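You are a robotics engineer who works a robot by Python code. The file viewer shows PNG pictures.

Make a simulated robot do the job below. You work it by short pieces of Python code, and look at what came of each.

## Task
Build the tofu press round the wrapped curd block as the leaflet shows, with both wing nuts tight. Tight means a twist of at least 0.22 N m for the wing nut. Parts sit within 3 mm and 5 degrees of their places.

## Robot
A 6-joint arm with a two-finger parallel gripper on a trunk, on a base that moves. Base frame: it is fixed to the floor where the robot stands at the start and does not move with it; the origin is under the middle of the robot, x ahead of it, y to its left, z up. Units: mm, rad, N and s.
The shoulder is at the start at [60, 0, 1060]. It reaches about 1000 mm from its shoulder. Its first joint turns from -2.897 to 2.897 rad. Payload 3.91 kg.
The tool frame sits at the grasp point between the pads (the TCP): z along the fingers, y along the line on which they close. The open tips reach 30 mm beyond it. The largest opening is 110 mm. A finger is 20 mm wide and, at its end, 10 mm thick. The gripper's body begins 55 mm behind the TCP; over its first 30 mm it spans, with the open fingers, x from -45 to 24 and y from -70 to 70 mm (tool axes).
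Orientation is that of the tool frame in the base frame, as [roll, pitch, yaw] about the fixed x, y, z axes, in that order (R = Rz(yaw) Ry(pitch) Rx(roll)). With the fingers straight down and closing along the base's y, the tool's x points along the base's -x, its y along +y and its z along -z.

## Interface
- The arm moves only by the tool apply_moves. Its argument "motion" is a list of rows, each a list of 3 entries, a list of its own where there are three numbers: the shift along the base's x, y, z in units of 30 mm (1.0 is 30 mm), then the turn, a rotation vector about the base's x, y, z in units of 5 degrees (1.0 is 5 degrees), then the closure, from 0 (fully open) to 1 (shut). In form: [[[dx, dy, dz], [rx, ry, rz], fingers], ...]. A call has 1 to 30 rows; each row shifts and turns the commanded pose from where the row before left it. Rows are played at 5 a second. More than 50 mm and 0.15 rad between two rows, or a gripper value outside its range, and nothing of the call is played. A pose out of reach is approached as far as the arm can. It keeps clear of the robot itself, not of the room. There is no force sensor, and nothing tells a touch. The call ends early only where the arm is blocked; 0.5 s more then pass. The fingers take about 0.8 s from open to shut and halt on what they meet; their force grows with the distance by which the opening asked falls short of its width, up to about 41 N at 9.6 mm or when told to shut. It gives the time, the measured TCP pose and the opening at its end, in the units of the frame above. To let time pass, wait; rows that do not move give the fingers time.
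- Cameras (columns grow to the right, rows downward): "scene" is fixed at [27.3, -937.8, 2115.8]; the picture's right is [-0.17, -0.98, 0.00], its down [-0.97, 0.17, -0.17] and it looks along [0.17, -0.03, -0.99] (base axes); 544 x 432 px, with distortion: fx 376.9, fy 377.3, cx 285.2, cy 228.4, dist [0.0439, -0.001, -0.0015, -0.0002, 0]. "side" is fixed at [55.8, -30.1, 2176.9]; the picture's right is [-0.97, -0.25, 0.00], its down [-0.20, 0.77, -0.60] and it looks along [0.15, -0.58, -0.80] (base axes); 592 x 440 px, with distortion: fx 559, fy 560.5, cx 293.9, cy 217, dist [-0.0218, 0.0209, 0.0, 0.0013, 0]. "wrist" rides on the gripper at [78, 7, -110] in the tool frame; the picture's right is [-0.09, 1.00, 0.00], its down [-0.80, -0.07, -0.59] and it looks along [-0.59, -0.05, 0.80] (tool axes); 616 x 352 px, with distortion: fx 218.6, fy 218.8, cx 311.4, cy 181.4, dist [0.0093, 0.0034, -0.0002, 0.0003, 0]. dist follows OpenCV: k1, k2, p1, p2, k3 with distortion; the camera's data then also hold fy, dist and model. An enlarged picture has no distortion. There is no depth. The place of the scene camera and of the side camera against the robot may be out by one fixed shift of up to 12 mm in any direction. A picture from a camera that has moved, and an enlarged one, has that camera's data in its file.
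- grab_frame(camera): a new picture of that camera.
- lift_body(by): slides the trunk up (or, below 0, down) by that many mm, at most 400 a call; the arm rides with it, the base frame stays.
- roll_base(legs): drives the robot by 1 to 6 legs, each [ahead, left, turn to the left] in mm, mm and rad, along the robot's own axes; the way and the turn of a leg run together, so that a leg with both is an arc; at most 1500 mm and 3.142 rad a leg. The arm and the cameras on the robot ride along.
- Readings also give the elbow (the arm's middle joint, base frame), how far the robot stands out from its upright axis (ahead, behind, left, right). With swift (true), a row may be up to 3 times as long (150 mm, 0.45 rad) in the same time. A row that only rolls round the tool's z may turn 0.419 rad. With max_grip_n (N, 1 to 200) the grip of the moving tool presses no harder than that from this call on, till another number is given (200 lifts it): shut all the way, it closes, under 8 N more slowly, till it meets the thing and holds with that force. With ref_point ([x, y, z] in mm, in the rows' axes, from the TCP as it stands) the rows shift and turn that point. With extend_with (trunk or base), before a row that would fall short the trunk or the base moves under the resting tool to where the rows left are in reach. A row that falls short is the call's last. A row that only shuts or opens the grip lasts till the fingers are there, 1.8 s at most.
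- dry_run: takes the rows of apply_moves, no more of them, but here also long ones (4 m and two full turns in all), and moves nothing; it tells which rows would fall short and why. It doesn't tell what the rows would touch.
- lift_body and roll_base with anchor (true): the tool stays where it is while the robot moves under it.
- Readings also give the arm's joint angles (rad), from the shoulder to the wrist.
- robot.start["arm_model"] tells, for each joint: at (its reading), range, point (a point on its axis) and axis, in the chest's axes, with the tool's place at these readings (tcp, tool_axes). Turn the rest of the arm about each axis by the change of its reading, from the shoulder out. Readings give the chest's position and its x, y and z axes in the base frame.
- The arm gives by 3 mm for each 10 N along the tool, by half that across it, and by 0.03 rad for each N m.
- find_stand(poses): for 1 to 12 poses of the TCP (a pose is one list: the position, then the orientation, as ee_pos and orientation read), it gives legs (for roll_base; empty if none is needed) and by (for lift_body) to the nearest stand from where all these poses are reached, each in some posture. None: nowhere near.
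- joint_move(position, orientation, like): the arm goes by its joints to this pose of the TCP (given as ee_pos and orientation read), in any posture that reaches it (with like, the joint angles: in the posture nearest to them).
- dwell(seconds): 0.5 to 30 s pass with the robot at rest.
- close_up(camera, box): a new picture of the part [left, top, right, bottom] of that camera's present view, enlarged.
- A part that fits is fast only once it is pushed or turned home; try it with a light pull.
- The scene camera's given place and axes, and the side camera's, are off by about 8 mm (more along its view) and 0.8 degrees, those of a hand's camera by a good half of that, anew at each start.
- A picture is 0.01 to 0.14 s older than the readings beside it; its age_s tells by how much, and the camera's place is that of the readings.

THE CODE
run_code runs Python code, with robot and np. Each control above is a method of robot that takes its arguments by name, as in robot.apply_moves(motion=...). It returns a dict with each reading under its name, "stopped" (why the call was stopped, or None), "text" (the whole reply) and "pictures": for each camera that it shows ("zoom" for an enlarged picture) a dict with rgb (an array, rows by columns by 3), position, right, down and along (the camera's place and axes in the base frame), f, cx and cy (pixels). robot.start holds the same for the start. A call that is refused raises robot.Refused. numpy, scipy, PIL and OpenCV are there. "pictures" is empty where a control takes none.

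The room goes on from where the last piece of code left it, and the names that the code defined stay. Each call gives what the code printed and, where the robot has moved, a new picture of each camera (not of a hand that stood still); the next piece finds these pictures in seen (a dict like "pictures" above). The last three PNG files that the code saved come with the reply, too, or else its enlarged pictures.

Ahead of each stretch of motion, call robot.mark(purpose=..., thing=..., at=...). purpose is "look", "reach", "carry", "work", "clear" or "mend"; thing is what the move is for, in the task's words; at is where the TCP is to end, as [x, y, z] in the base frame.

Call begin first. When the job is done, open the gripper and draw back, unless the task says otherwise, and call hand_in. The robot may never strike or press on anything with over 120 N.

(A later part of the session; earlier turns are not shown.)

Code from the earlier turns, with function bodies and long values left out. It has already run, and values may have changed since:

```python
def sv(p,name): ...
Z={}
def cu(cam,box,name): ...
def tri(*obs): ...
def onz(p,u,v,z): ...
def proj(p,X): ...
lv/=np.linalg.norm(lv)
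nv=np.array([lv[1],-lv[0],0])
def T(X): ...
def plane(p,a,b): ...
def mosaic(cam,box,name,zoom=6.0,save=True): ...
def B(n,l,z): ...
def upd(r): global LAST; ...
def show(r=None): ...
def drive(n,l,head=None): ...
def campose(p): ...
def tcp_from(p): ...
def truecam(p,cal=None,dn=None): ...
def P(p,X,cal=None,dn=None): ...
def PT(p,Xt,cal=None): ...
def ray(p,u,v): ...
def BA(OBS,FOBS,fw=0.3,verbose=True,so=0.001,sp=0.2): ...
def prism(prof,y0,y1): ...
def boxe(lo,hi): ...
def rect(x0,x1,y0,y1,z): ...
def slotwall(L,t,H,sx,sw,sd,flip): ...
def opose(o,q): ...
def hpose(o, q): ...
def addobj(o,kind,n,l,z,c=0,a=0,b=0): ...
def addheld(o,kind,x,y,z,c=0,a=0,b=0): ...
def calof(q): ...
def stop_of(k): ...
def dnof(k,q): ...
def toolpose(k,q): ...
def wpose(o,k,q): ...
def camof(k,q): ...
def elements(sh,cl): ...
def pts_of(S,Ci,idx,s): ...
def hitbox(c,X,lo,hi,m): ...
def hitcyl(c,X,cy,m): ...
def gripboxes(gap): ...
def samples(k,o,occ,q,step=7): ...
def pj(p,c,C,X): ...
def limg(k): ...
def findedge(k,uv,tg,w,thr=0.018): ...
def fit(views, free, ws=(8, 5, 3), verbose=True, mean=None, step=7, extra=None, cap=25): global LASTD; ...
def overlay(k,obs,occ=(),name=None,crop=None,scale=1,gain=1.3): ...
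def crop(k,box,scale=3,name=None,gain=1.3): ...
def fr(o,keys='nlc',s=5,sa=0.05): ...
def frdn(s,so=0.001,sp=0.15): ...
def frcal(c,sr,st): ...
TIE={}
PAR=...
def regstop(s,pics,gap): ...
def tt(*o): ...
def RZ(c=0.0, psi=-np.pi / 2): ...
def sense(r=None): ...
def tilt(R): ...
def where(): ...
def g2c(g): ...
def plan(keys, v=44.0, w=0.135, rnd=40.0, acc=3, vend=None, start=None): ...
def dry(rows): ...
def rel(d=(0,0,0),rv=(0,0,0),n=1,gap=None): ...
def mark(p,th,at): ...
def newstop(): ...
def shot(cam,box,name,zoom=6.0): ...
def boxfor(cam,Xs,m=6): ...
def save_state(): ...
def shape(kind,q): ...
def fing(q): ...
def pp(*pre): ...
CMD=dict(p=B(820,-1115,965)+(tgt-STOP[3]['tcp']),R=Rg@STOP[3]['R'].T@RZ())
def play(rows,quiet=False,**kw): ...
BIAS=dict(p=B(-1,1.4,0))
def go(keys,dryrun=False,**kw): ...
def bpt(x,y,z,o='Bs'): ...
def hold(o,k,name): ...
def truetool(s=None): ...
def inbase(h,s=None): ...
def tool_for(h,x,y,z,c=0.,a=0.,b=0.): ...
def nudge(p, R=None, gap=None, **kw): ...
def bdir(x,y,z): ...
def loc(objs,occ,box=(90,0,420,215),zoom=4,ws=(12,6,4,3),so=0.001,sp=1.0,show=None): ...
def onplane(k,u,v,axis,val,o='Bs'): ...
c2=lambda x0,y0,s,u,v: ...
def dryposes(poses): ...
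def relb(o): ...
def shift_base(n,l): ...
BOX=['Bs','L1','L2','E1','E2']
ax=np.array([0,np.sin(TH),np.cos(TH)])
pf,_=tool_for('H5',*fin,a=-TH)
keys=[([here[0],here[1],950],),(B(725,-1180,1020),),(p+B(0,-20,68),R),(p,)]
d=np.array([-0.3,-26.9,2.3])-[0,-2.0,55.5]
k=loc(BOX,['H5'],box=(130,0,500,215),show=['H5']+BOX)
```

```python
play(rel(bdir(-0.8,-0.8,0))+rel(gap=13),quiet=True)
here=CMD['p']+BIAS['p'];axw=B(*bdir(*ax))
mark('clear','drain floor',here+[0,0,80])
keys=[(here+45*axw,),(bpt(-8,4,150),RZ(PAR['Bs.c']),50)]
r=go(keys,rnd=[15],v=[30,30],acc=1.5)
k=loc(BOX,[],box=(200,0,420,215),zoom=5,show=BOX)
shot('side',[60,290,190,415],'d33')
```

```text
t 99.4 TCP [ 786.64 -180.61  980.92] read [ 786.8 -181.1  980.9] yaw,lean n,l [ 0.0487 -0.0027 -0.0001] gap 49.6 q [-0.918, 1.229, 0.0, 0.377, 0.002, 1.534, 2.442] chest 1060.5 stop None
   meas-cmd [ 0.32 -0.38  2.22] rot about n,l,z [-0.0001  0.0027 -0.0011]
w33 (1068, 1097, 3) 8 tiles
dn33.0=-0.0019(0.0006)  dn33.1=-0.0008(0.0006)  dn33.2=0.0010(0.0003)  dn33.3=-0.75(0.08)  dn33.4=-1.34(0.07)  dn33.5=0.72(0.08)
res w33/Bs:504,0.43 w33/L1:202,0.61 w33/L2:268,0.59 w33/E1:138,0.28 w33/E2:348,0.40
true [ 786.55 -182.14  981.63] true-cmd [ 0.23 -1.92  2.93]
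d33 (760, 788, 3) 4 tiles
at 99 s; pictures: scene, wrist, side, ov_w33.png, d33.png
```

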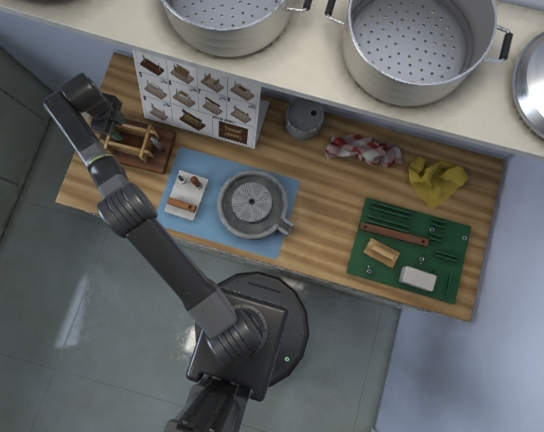

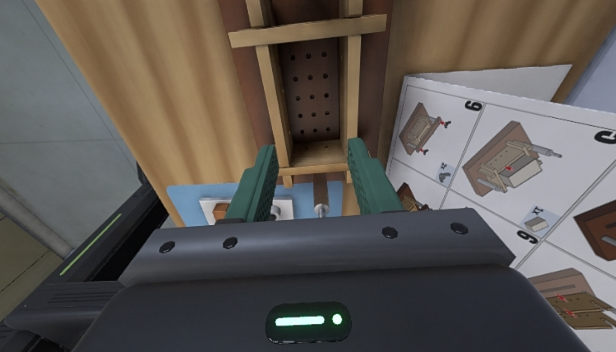

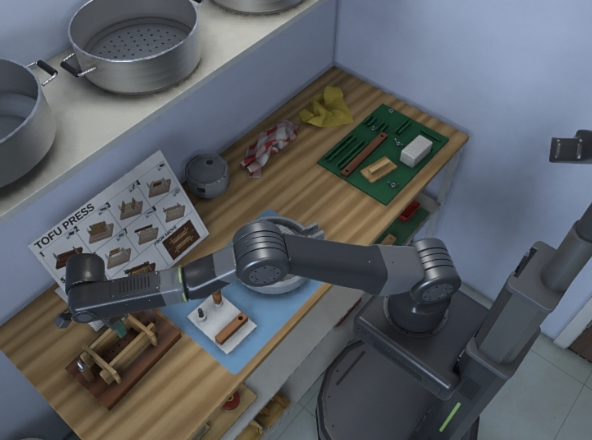

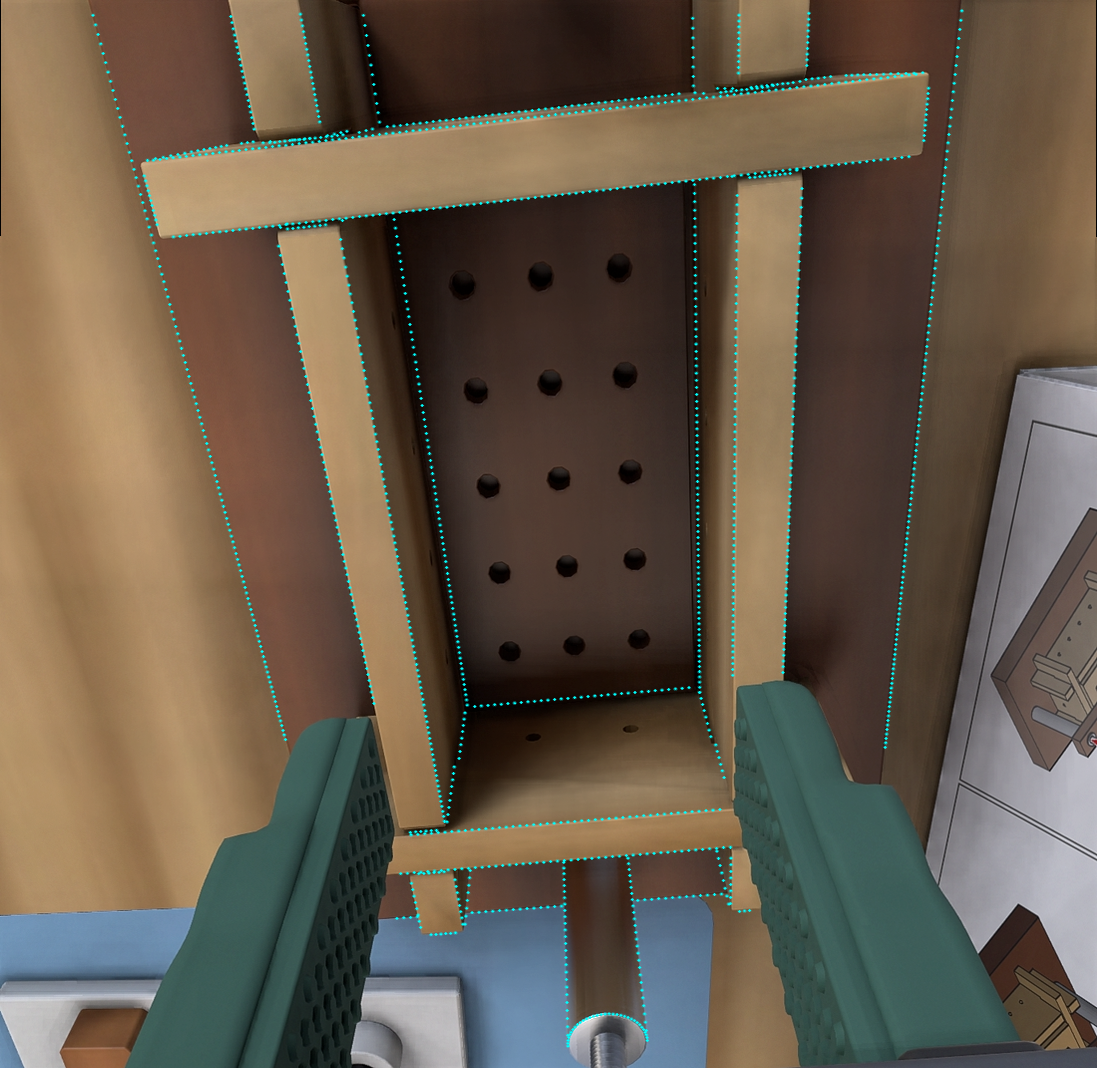

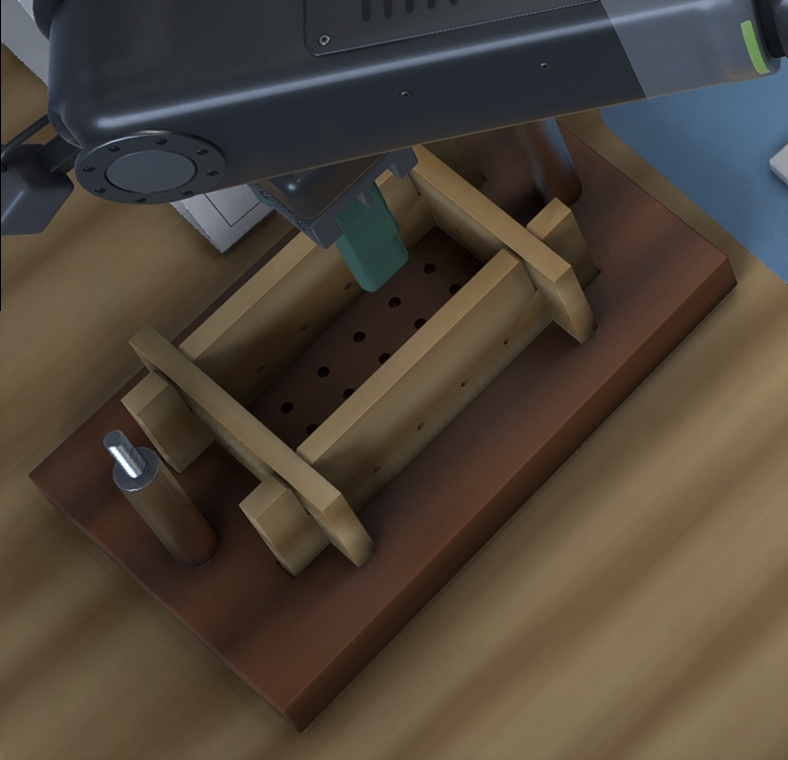

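```python
def blob(k,u,v,r=16,dark=True):
    im=Z[k]['rgb'][v-r:v+r+1,u-r:u+r+1].astype(float).sum(2);bg=np.median(np.r_[im[0],im[-1],im[:,0],im[:,-1]]);m=im<(bg*0.62+im.min()*0.38)
    yy,xx=np.nonzero(m);return u-r+xx.mean(),v-r+yy.mean()
H=[[(462,284),(540,276),(619,268)],[(476,390),(550,382),(625,374)],[(488,486),(559,478),(630,471)],[(499,573),(567,566),(635,559)],[(510,651),(574,645),(638,639)]]
G=np.array([[onplane('w33',*blob('w33',*uv,r=19),2,6.6) for uv in row] for row in H]);print(G[...,0].T,G[...,1].T)
print('span per row',G[0,:,0]-G[4,:,0])
Rb,tb=opose('Bs',PAR)
def tri2(*obs):
    A=np.zeros((3,3));b=np.zeros(3)
    for k,u,v in obs:
        c,C=camof(k,PAR);p_=Z[k];d=C@np.array([(u-p_['cx'])/p_['f'],(v-p_['cy'])/p_['f'],1]);d/=np.linalg.norm(d);M=np.eye(3)-np.outer(d,d);A+=M;b+=M@c
    return np.linalg.solve(A,b)
for (a,b) in(((619,268),(287,407)),((630,471),(359,337)),((638,639),(430,268))):
    print((Rb.T@(tri2(('w33',*blob('w33',*a,r=19)),('d33',*blob('d33',*b,r=9)))-tb)).round(1))
crop('w33',(380,170,740,730),2,gain=3)
```

```text
[[ 38.99  18.98  -0.87 -20.68 -40.77]
 [ 39.11  19.15  -0.6  -20.55 -40.39]
 [ 39.38  19.26  -0.61 -20.37 -40.16]] [[ 17.72  17.62  17.42  17.18  17.17]
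 [  1.7    1.69   1.46   1.25   1.08]
 [-14.24 -14.38 -14.53 -14.69 -14.83]]
span per row [79.76 79.5  79.54]
[ 39.5 -14.2   6.8]
[ -0.3 -14.5   6.9]
[-40.2 -14.9   6.5]
at 99 s; pictures: cr_w33.png
```

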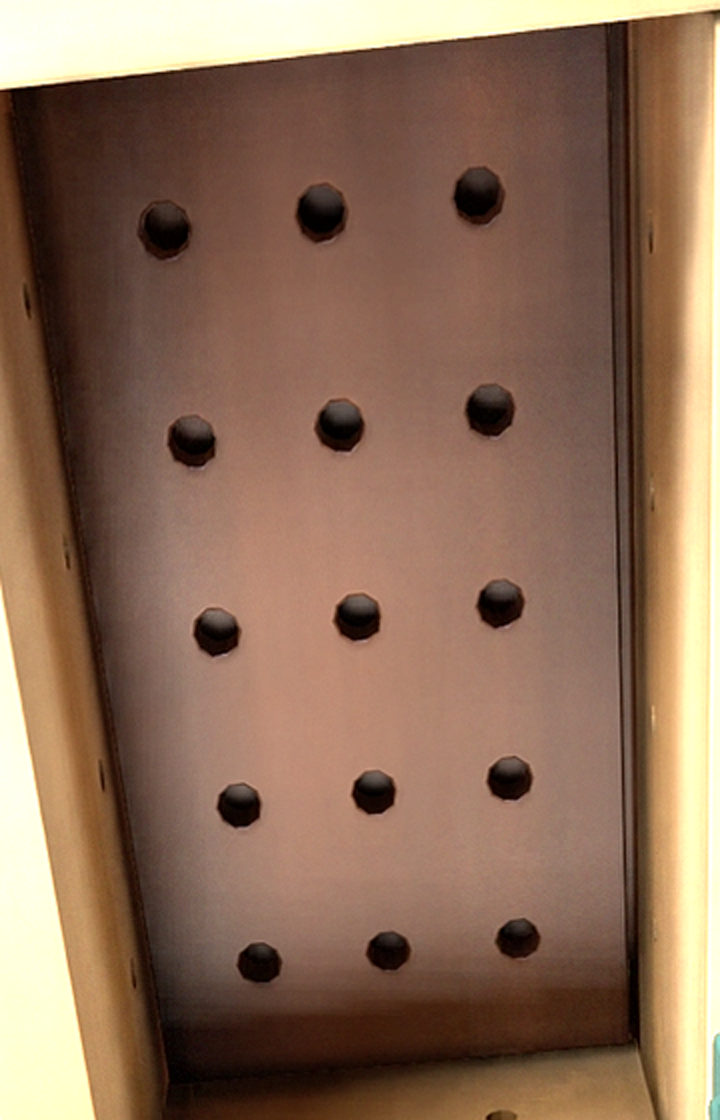

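```python
BM=B(-0.4,-1.1,2.6);BIAS['p']=BM
tgt=B(PAR['K.n'],PAR['K.l'],PAR['mat.z']+46.7-12+30);Rg=RZ(PAR['K.c']+0.004)
mark('reach','curd block',tgt)
keys=[(B(775,-270,1005),),(tgt+B(0,30,95),Rg,78),(tgt+B(0,0,50),),(tgt,)]
go(keys,dryrun=True,rnd=[40,40,20],v=[48,49,40,28],acc=2.5)
r=go(keys,rnd=[40,40,20],v=[48,49,40,28],acc=2.5)
k=loc(['N2','Rb','D'],['K'],box=(150,0,560,215),zoom=3.5,show=['K','Rb','D','N2'])
print('target',T(tgt))
```

```text
27 rows: every row is in reach
t 106.1 TCP [  608.03 -1252.99   874.5 ] read [  609.2 -1252.4   874.1] yaw,lean n,l [-0.0261 -0.0041 -0.0047] gap 78.1 q [0.895, 1.016, 0.0, 1.168, -0.007, 0.953, 0.707] chest 1059.6 stop None
   meas-cmd [-1.19 -1.73  2.38] rot about n,l,z [-0.0047  0.0041 -0.0058]
w34 (748, 1422, 3) 9 tiles
dn34.0=-0.0000(0.0009)  dn34.1=-0.0001(0.0009)  dn34.2=-0.0004(0.0007)  dn34.3=1.79(0.11)  dn34.4=-0.42(0.11)  dn34.5=0.47(0.21)
res w34/N2:79,0.52 w34/Rb:415,0.15 w34/D:79,0.41
true [  609.83 -1252.59   874.97] true-cmd [ 0.61 -1.33  2.85]
target [  608.8 -1252.4   874.7]
at 106 s; pictures: scene, wrist, side, ov_w34.png
```

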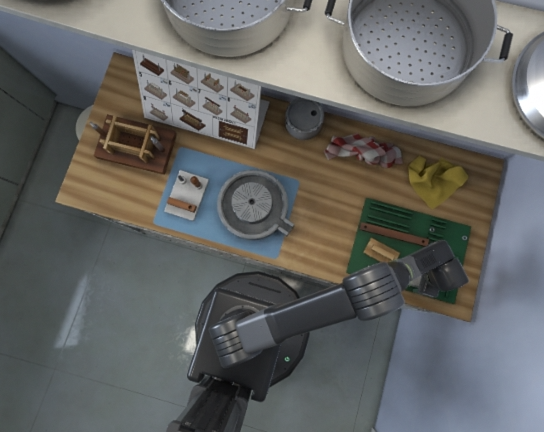

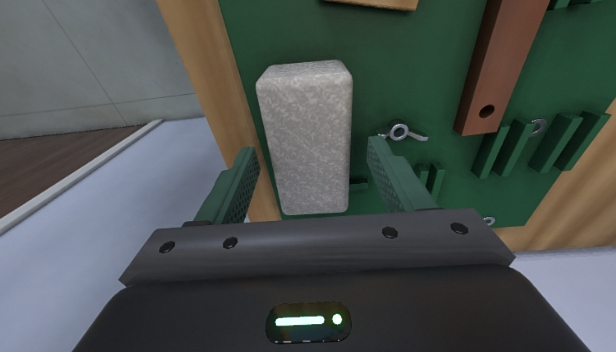

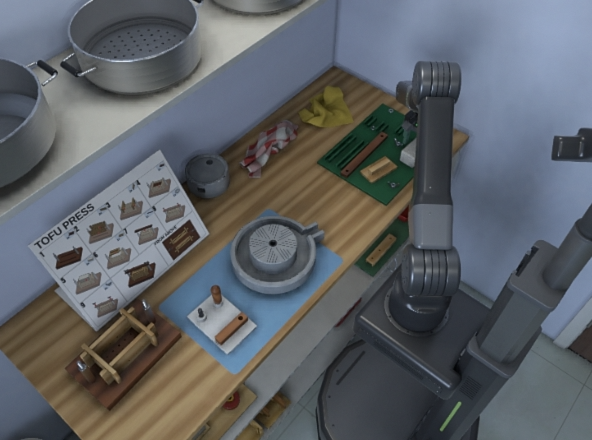

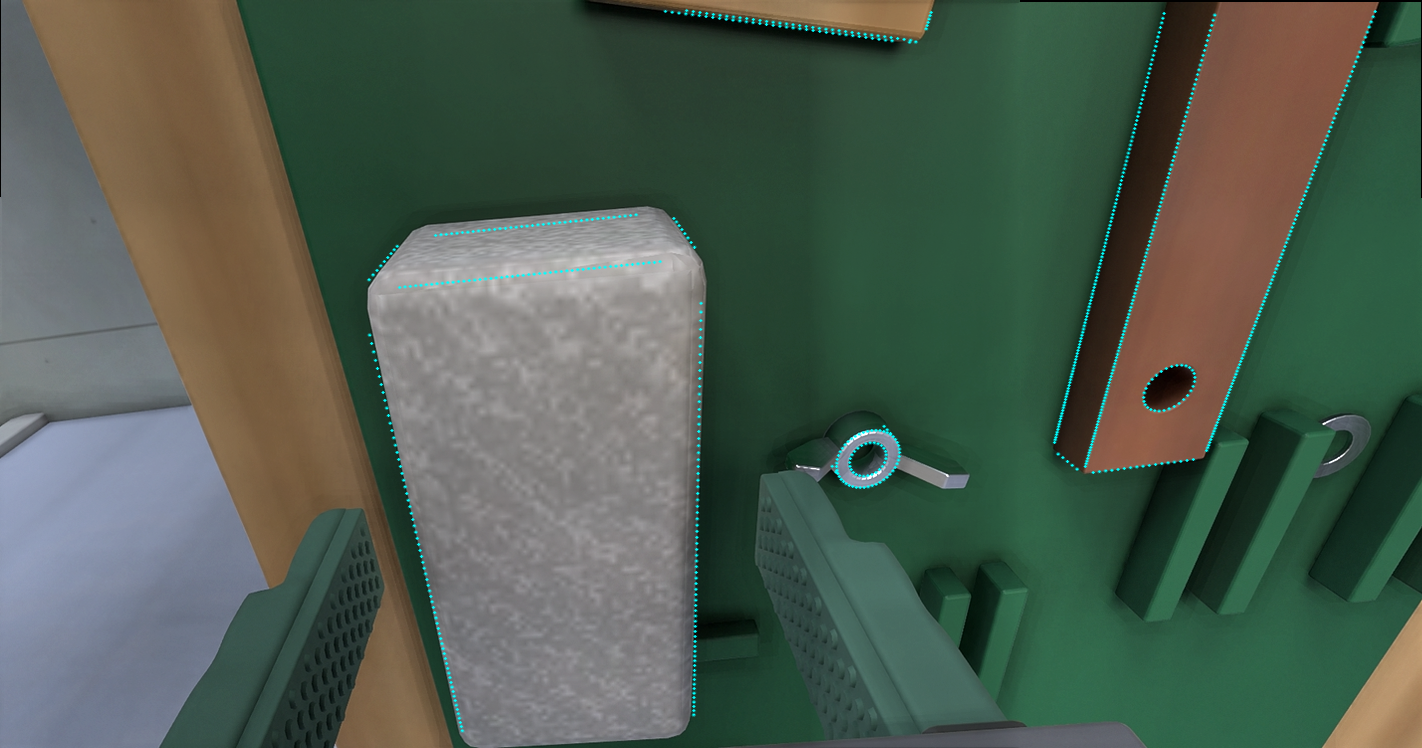

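```python
_el0=elements;_shape1=shape
def elements(sh,cl):
    if 'rbox' not in sh: return _el0(sh,cl)
    h,r=sh['rbox'];c=np.array(cl)-[0,0,h[2]];S=[]
    for a in range(3):
        i,j=[t for t in range(3) if t!=a]
        for si in(-1,1):
            for sj in(-1,1):
                e=np.array([si*(h[i]-r),sj*(h[j]-r)]);d=c[[i,j]]-e;D=max(np.linalg.norm(d),r*1.01);a0=np.arctan2(d[1],d[0]);da=np.arccos(r/D)
                for an in(a0-da,a0+da):
                    nn=np.array([np.cos(an),np.sin(an)]);ok=nn[0]*si>0 and nn[1]*sj>0
                    s_=np.zeros((2,3));s_[:,a]=[-(h[a]-r),h[a]-r];s_[:,[i,j]]=e+r*nn
                    if not ok and not sh.get('keep'): s_*=0.2
                    S.append(s_+[0,0,h[2]])
    return np.array(S),np.zeros((0,4))
def shape(kind,q):
    if kind=='block':
        h=np.array([q['kL'],q['kW'],q['kH']])/2;r=q['kr']
        return dict(rbox=(h,r),boxes=[((-h[0]+r*.5,-h[1]+r*.5,r*.5),(h[0]-r*.5,h[1]-r*.5,2*h[2]-r*.5))],trim=2)
    return _shape1(kind,q)
PAR.update(kr=5,kH=47,kL=105.5,kW=55)
fit({k:(['K'],[]) for k in('sM0','dM0','w1a','w2','w3','w28','w29','w34')},{**fr('K','nlc',2,0.01),'kL':2,'kW':2,'kH':2,'kr':2},ws=(10,6,4,3))
overlay('w34',['K'],crop=(300,150,800,748),scale=1.5)
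```

```text
K.n=608.79(0.03)  K.l=-1251.48(0.04)  K.c=-0.0380(0.0011)  kL=105.70(0.14)  kW=54.67(0.14)  kH=47.11(0.12)  kr=5.32(0.24)
res sM0/K:74,0.17 dM0/K:70,0.33 w1a/K:53,0.25 w2/K:135,0.28 w3/K:70,0.22 w28/K:129,0.50 w29/K:122,0.27 w34/K:169,0.33
at 106 s; pictures: ov_w34.png
```

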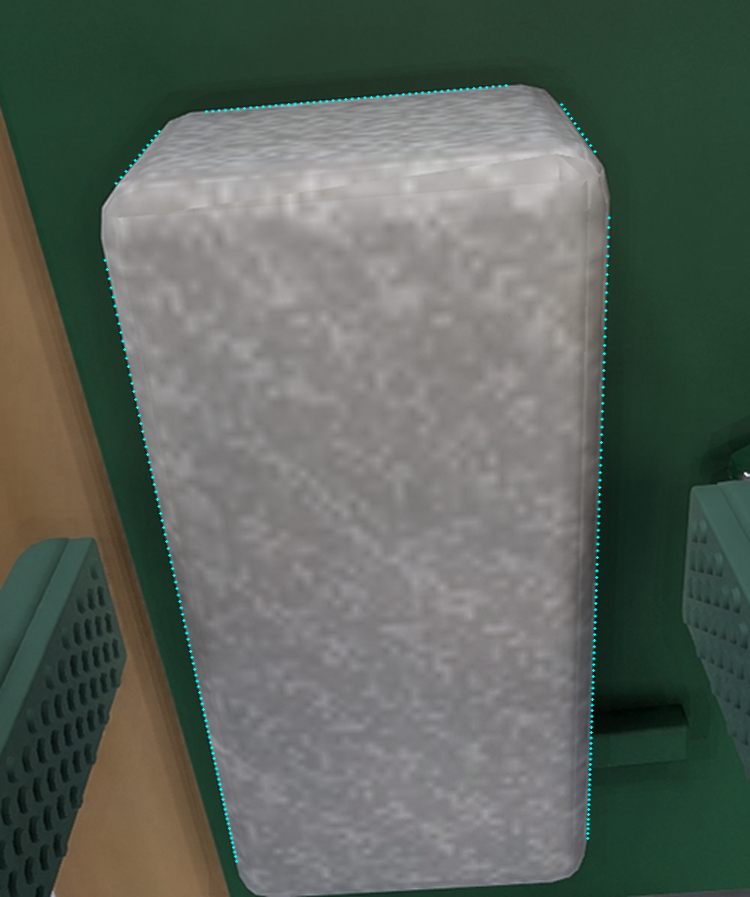

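```python
r=play(rel((-0.8,0.8,0),rv=(0,0,-0.008),gap=64)+rel(gap=0),max_grip_n=14)
k=loc(['N2','Rb','D'],['K'],box=(200,0,560,215),zoom=3.5)
fit({k:(['K'],[])},fr('K','nlc',1.5,0.01),ws=(10,5,3))
hold('K',k,'H6');overlay(k,['H6','Rb','N2'])
```

```text
t 108.4 TCP [  608.13 -1253.94   874.95] read [  608.8 -1251.8   873.7] yaw,lean n,l [-0.0348 -0.0015 -0.003 ] gap 54.7 q [0.897, 1.016, 0.0, 1.171, -0.003, 0.951, 0.71] chest 1059.6 stop None
   meas-cmd [-0.29 -3.48  2.82] rot about n,l,z [-0.003   0.0014 -0.0065]
w35 (748, 1249, 3) 9 tiles
dn35.0=-0.0000(0.0010)  dn35.1=-0.0005(0.0010)  dn35.2=0.0010(0.0008)  dn35.3=1.67(0.13)  dn35.4=0.00(0.13)  dn35.5=-1.42(0.24)
res w35/N2:79,1.06 w35/Rb:408,0.28 w35/D:65,1.48
true [  609.64 -1253.21   873.52] true-cmd [ 1.22 -2.74  1.39]
K.n=609.59(0.08)  K.l=-1252.18(0.07)  K.c=-0.0372(0.0023)
res w35/K:138,0.43
H6.x=1.20  H6.y=-0.03  H6.z=63.49  H6.a=-0.0009  H6.b=-0.0028  H6.c=-0.0034
at 108 s; pictures: scene, wrist, side, ov_w35.png
```

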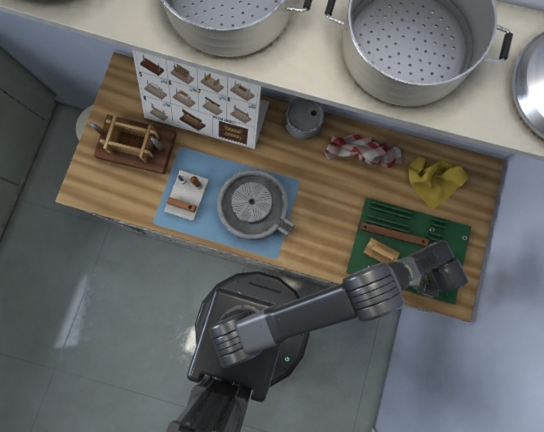

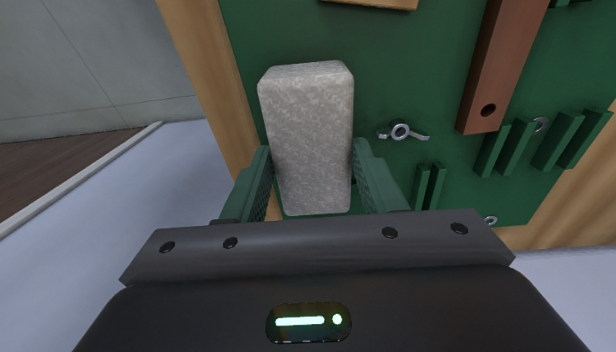

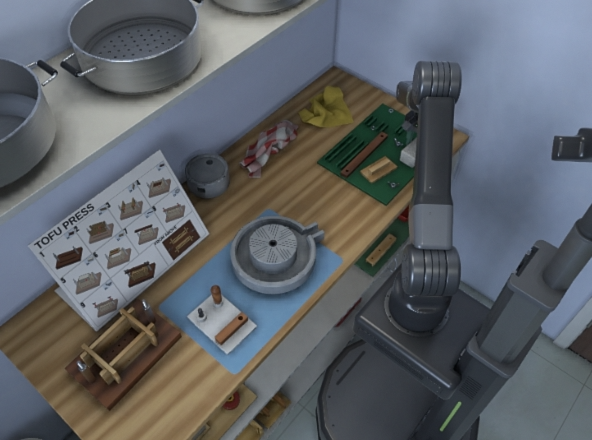

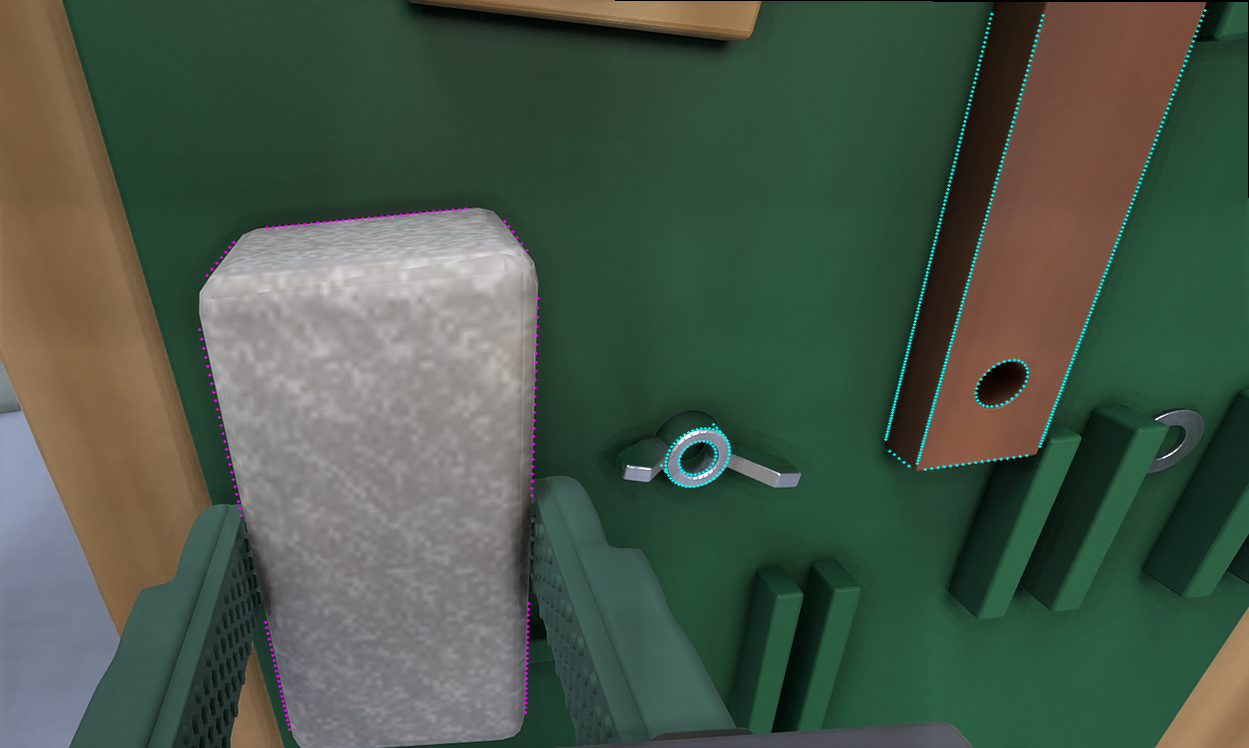

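```python
p,R=tool_for('H6',-0.2,0.3,67)
mark('carry','curd block',p-[0,0,40])
r=play(plan([(CMD['p']+[0,0,30],)],start=(CMD['p'],CMD['R']),v=16,acc=2))
s=newstop();k='w%d'%s;mosaic('wrist',[240,40,380,220],k,4,save=False)['stop']=s
fit({k:(['H6'],[])},{'H6.x':1.5,'H6.y':0.5,'H6.z':1.5,'H6.b':0.02,'H6.c':0.005},ws=(10,5,3));overlay(k,['H6'])
```

```text
t 109.5 TCP [  607.61 -1252.59   903.45] read [  608.2 -1252.5   903.8] yaw,lean n,l [-0.0334 -0.0028 -0.0016] gap 54.7 q [0.897, 0.969, 0.0, 1.166, -0.003, 1.004, 0.71] chest 1059.6 stop None
   meas-cmd [-0.81 -2.13  1.33] rot about n,l,z [-0.0016  0.0028 -0.0051]
w36 (718, 615, 3) 3 tiles
H6.x=1.05(0.10)  H6.y=0.12(0.05)  H6.z=64.82(0.24)  H6.b=-0.0085(0.0057)  H6.c=-0.0039(0.0016)
res w36/H6:158,0.24
at 109 s; pictures: scene, wrist, side, ov_w36.png
```

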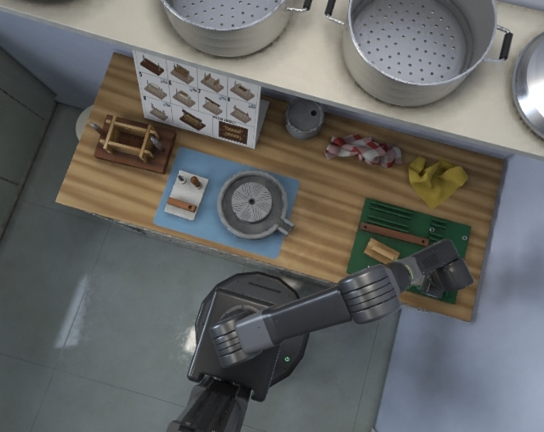

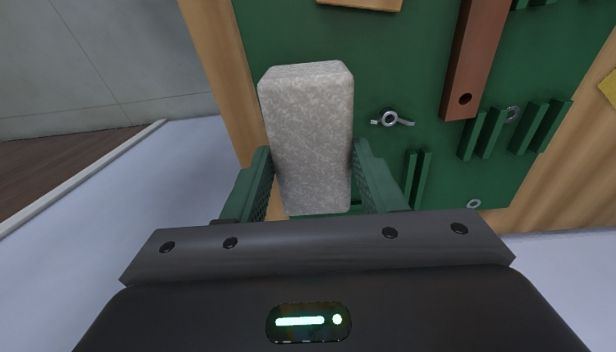

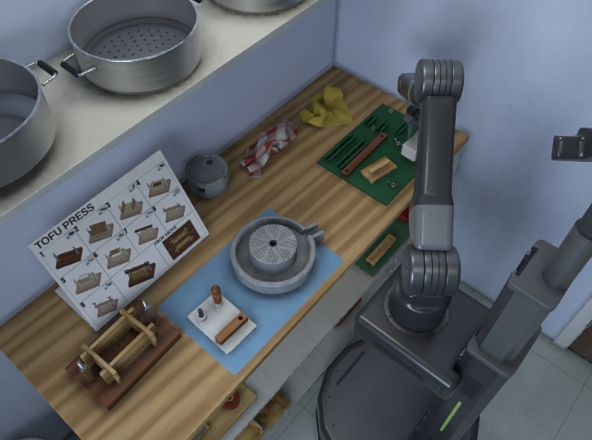

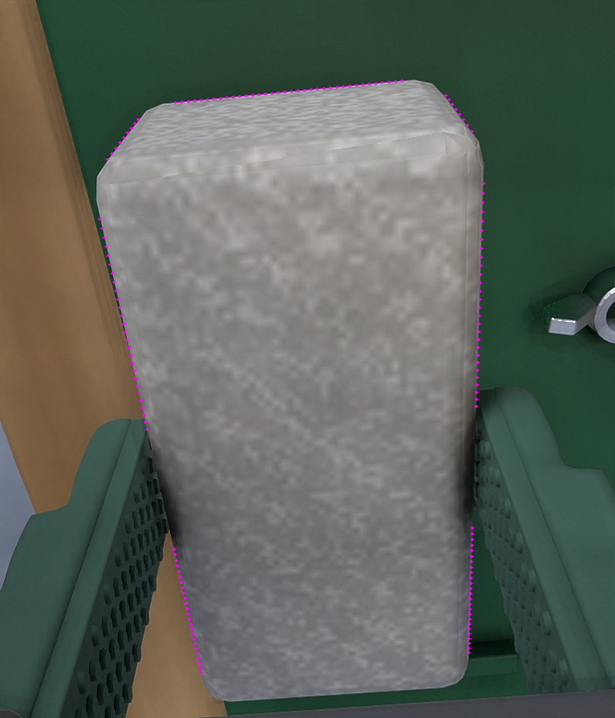

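```python
p,R=tool_for('H6',-0.2,0.3,66)
R=RZ(PAR['Bs.c']+0.006)
BP=B(-0.3,-2.2,1.3);BIAS['p']=BP
keys=[(B(625,-1225,960),),(B(690,-1000,1025),),(p+B(0,-10,62),R),(p,)]
go(keys,dryrun=True,rnd=[30,80,22],v=[40,48,48,26],acc=3)
r=go(keys,rnd=[30,80,22],v=[40,48,48,26],acc=3)
k=loc(BOX,['H6'],box=(170,0,460,215))
fit({k:(['H6'],[])},{'H6.x':1.0,'H6.y':0.3,'H6.z':1,'H6.b':0.02,'H6.c':0.005},ws=(8,5,3))
inbase('H6');overlay(k,['H6']+BOX)
```

```text
28 rows: every row is in reach
t 116.2 TCP [ 786.84 -174.29  962.63] read [ 788.4 -174.2  961.7] yaw,lean n,l [ 0.0463  0.0003 -0.0016] gap 54.7 q [-0.925, 1.264, 0.0, 0.36, -0.003, 1.518, 2.449] chest 1058.3 stop None
   meas-cmd [-2.55 -1.74  2.4 ] rot about n,l,z [-0.0016 -0.0003 -0.0095]
w37 (855, 1154, 3) 9 tiles
dn37.0=-0.0016(0.0007)  dn37.1=-0.0014(0.0008)  dn37.2=0.0012(0.0005)  dn37.3=-0.17(0.08)  dn37.4=-0.35(0.08)  dn37.5=0.35(0.12)
res w37/Bs:204,0.88 w37/L1:181,0.47 w37/L2:111,0.69 w37/E1:11,0.34 w37/E2:281,0.33
true [ 786.84 -174.68  962.98] true-cmd [-2.55 -2.13  2.76]
H6.x=1.16(0.10)  H6.y=0.08(0.05)  H6.z=64.96(0.23)  H6.b=-0.0127(0.0057)  H6.c=-0.0052(0.0016)
res w37/H6:157,0.22
H6 in base frame [ 0.47  2.38 67.32] angles [-0.003  -0.0101 -0.0075]
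at 116 s; pictures: scene, wrist, side, ov_w37.png
```

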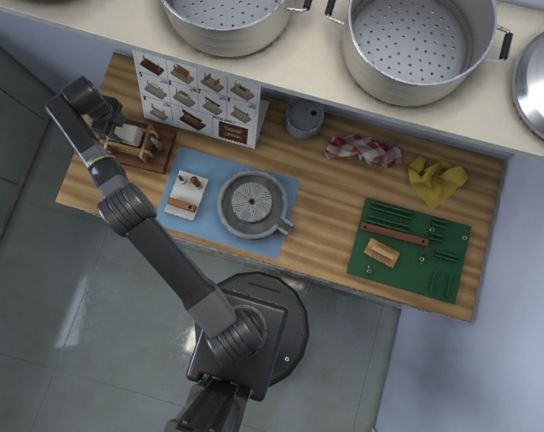

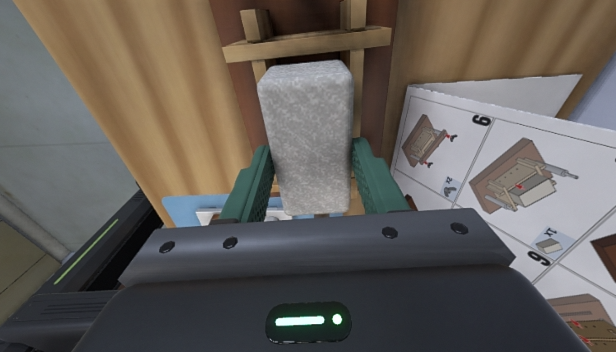

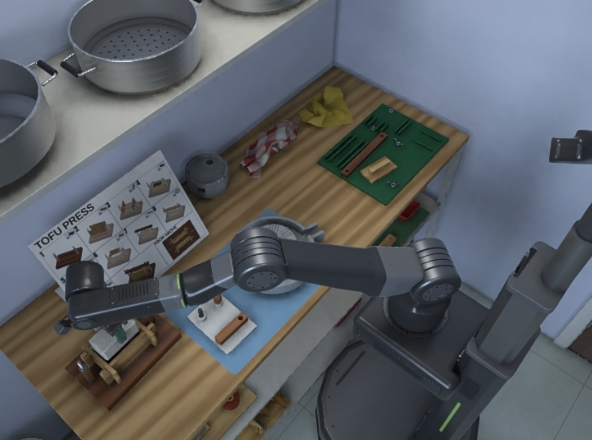

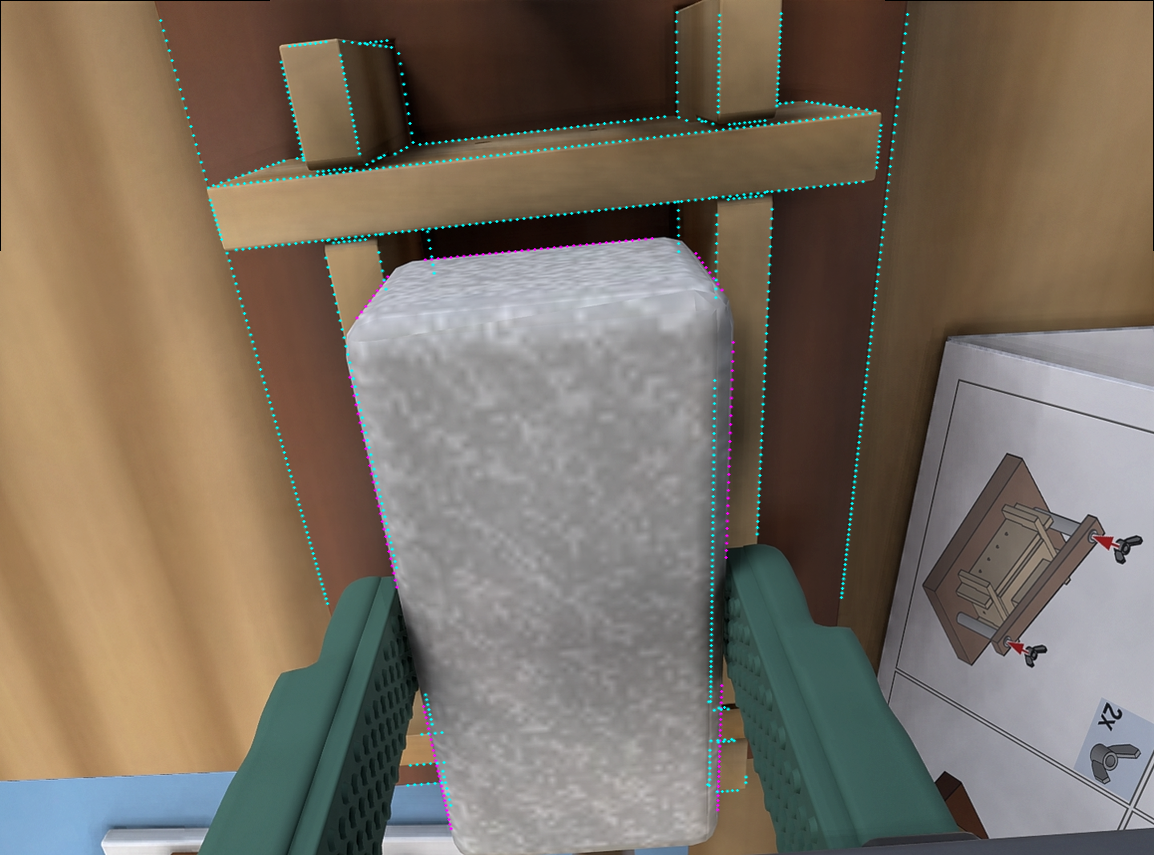

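```python
r=play(rel(bdir(-0.5,-1.5,-3),rv=(0,0,0.006))+plan([(CMD['p']+B(0,0,-37),)],start=(CMD['p'],CMD['R']),v=12,acc=2))
k=loc(BOX,['H6'],box=(170,0,460,215),show=['H6']+BOX);inbase('H6')
```

```text
t 117.7 TCP [ 790.7  -173.06  924.45] read [ 789.5 -174.3  923.3] yaw,lean n,l [ 0.0571 -0.0001 -0.0057] gap 54.7 q [-0.923, 1.307, 0.0, 0.375, -0.002, 1.459, 2.438] chest 1058.3 stop None
   meas-cmd [-0.21 -0.08  4.23] rot about n,l,z [-0.0057  0.0001 -0.0047]
w38 (855, 1154, 3) 9 tiles
dn38.0=-0.0001(0.0007)  dn38.1=-0.0018(0.0007)  dn38.2=0.0000(0.0004)  dn38.3=-1.46(0.05)  dn38.4=-0.25(0.04)  dn38.5=-0.52(0.08)
res w38/Bs:196,0.64 w38/L1:177,0.38 w38/L2:199,0.96 w38/E1:16,0.24 w38/E2:350,0.43
true [ 789.5  -173.93  923.93] true-cmd [-1.41 -0.95  3.7 ]
H6 in base frame [ 0.93 -0.25 28.26] angles [-0.0022 -0.0076  0.0021]
at 118 s; pictures: scene, wrist, side, ov_w38.png
```

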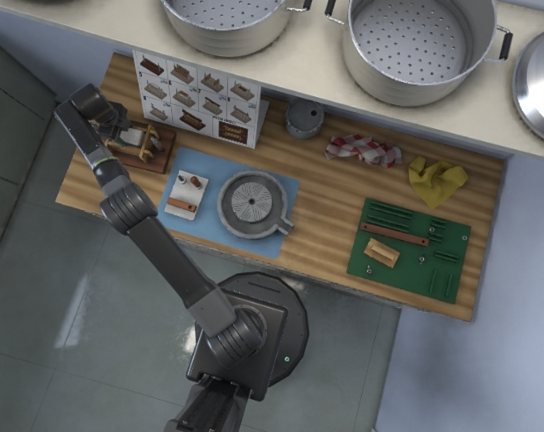

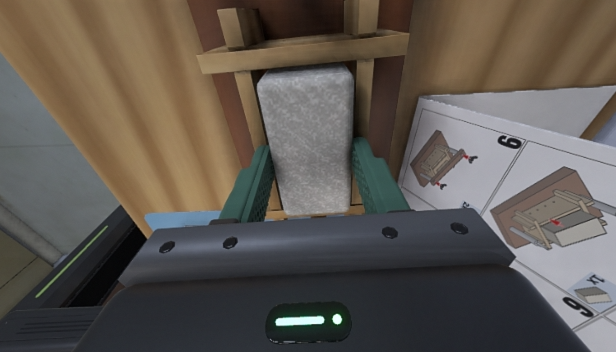

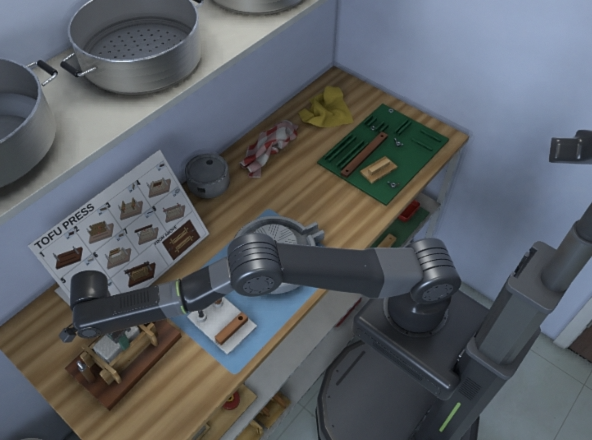

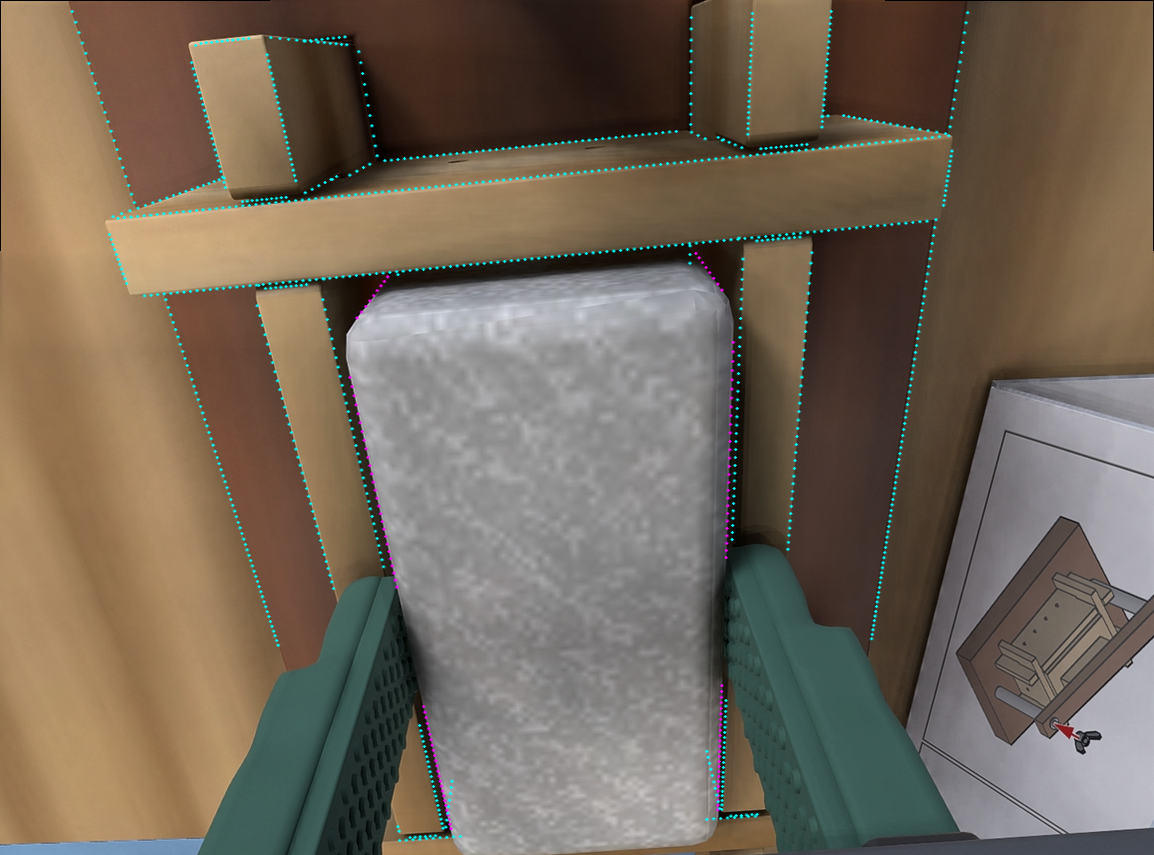

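```python
play(rel(bdir(-0.7,0.4,-2.0))+rel(),quiet=True)
here=CMD['p']+BIAS['p']
mark('clear','curd block',here+[0,0,60])
play(rel(gap=66),quiet=True)
r=go([(bpt(-6,0,152),None,50)],v=26,acc=2)
k=loc(BOX,[],box=(200,0,420,215),zoom=5)
X=bpt(0,0,6.7);TIE.pop('K.z',None);addobj('K','block',X@nv,X@lv,X[2],c=PAR['Bs.c'])
shot('side',[60,290,190,415],'d39')
overlay(k,BOX+['K']);overlay('d39',BOX+['K'],crop=(100,130,620,600),scale=2)
```

```text
t 120.1 TCP [ 789.79 -177.2   984.75] read [ 789.9 -179.9  983.6] yaw,lean n,l [ 0.056  -0.0007 -0.0057] gap 49.8 q [-0.92, 1.246, 0.0, 0.335, -0.002, 1.564, 2.435] chest 1058.3 stop None
   meas-cmd [-0.22  0.63  3.35] rot about n,l,z [-0.0057  0.0007 -0.0058]
w39 (1068, 1097, 3) 8 tiles
dn39.0=-0.0013(0.0006)  dn39.1=-0.0007(0.0007)  dn39.2=0.0020(0.0003)  dn39.3=-1.99(0.08)  dn39.4=-1.03(0.07)  dn39.5=-0.10(0.09)
res w39/Bs:481,1.11 w39/L1:232,1.21 w39/L2:276,0.29 w39/E1:114,0.40 w39/E2:320,0.33
true [ 788.46 -178.99  984.65] true-cmd [-1.55 -1.17  3.25]
d39 (760, 788, 3) 4 tiles
at 120 s; pictures: scene, wrist, side, d39.png, ov_w39.png, ov_d39.png
```

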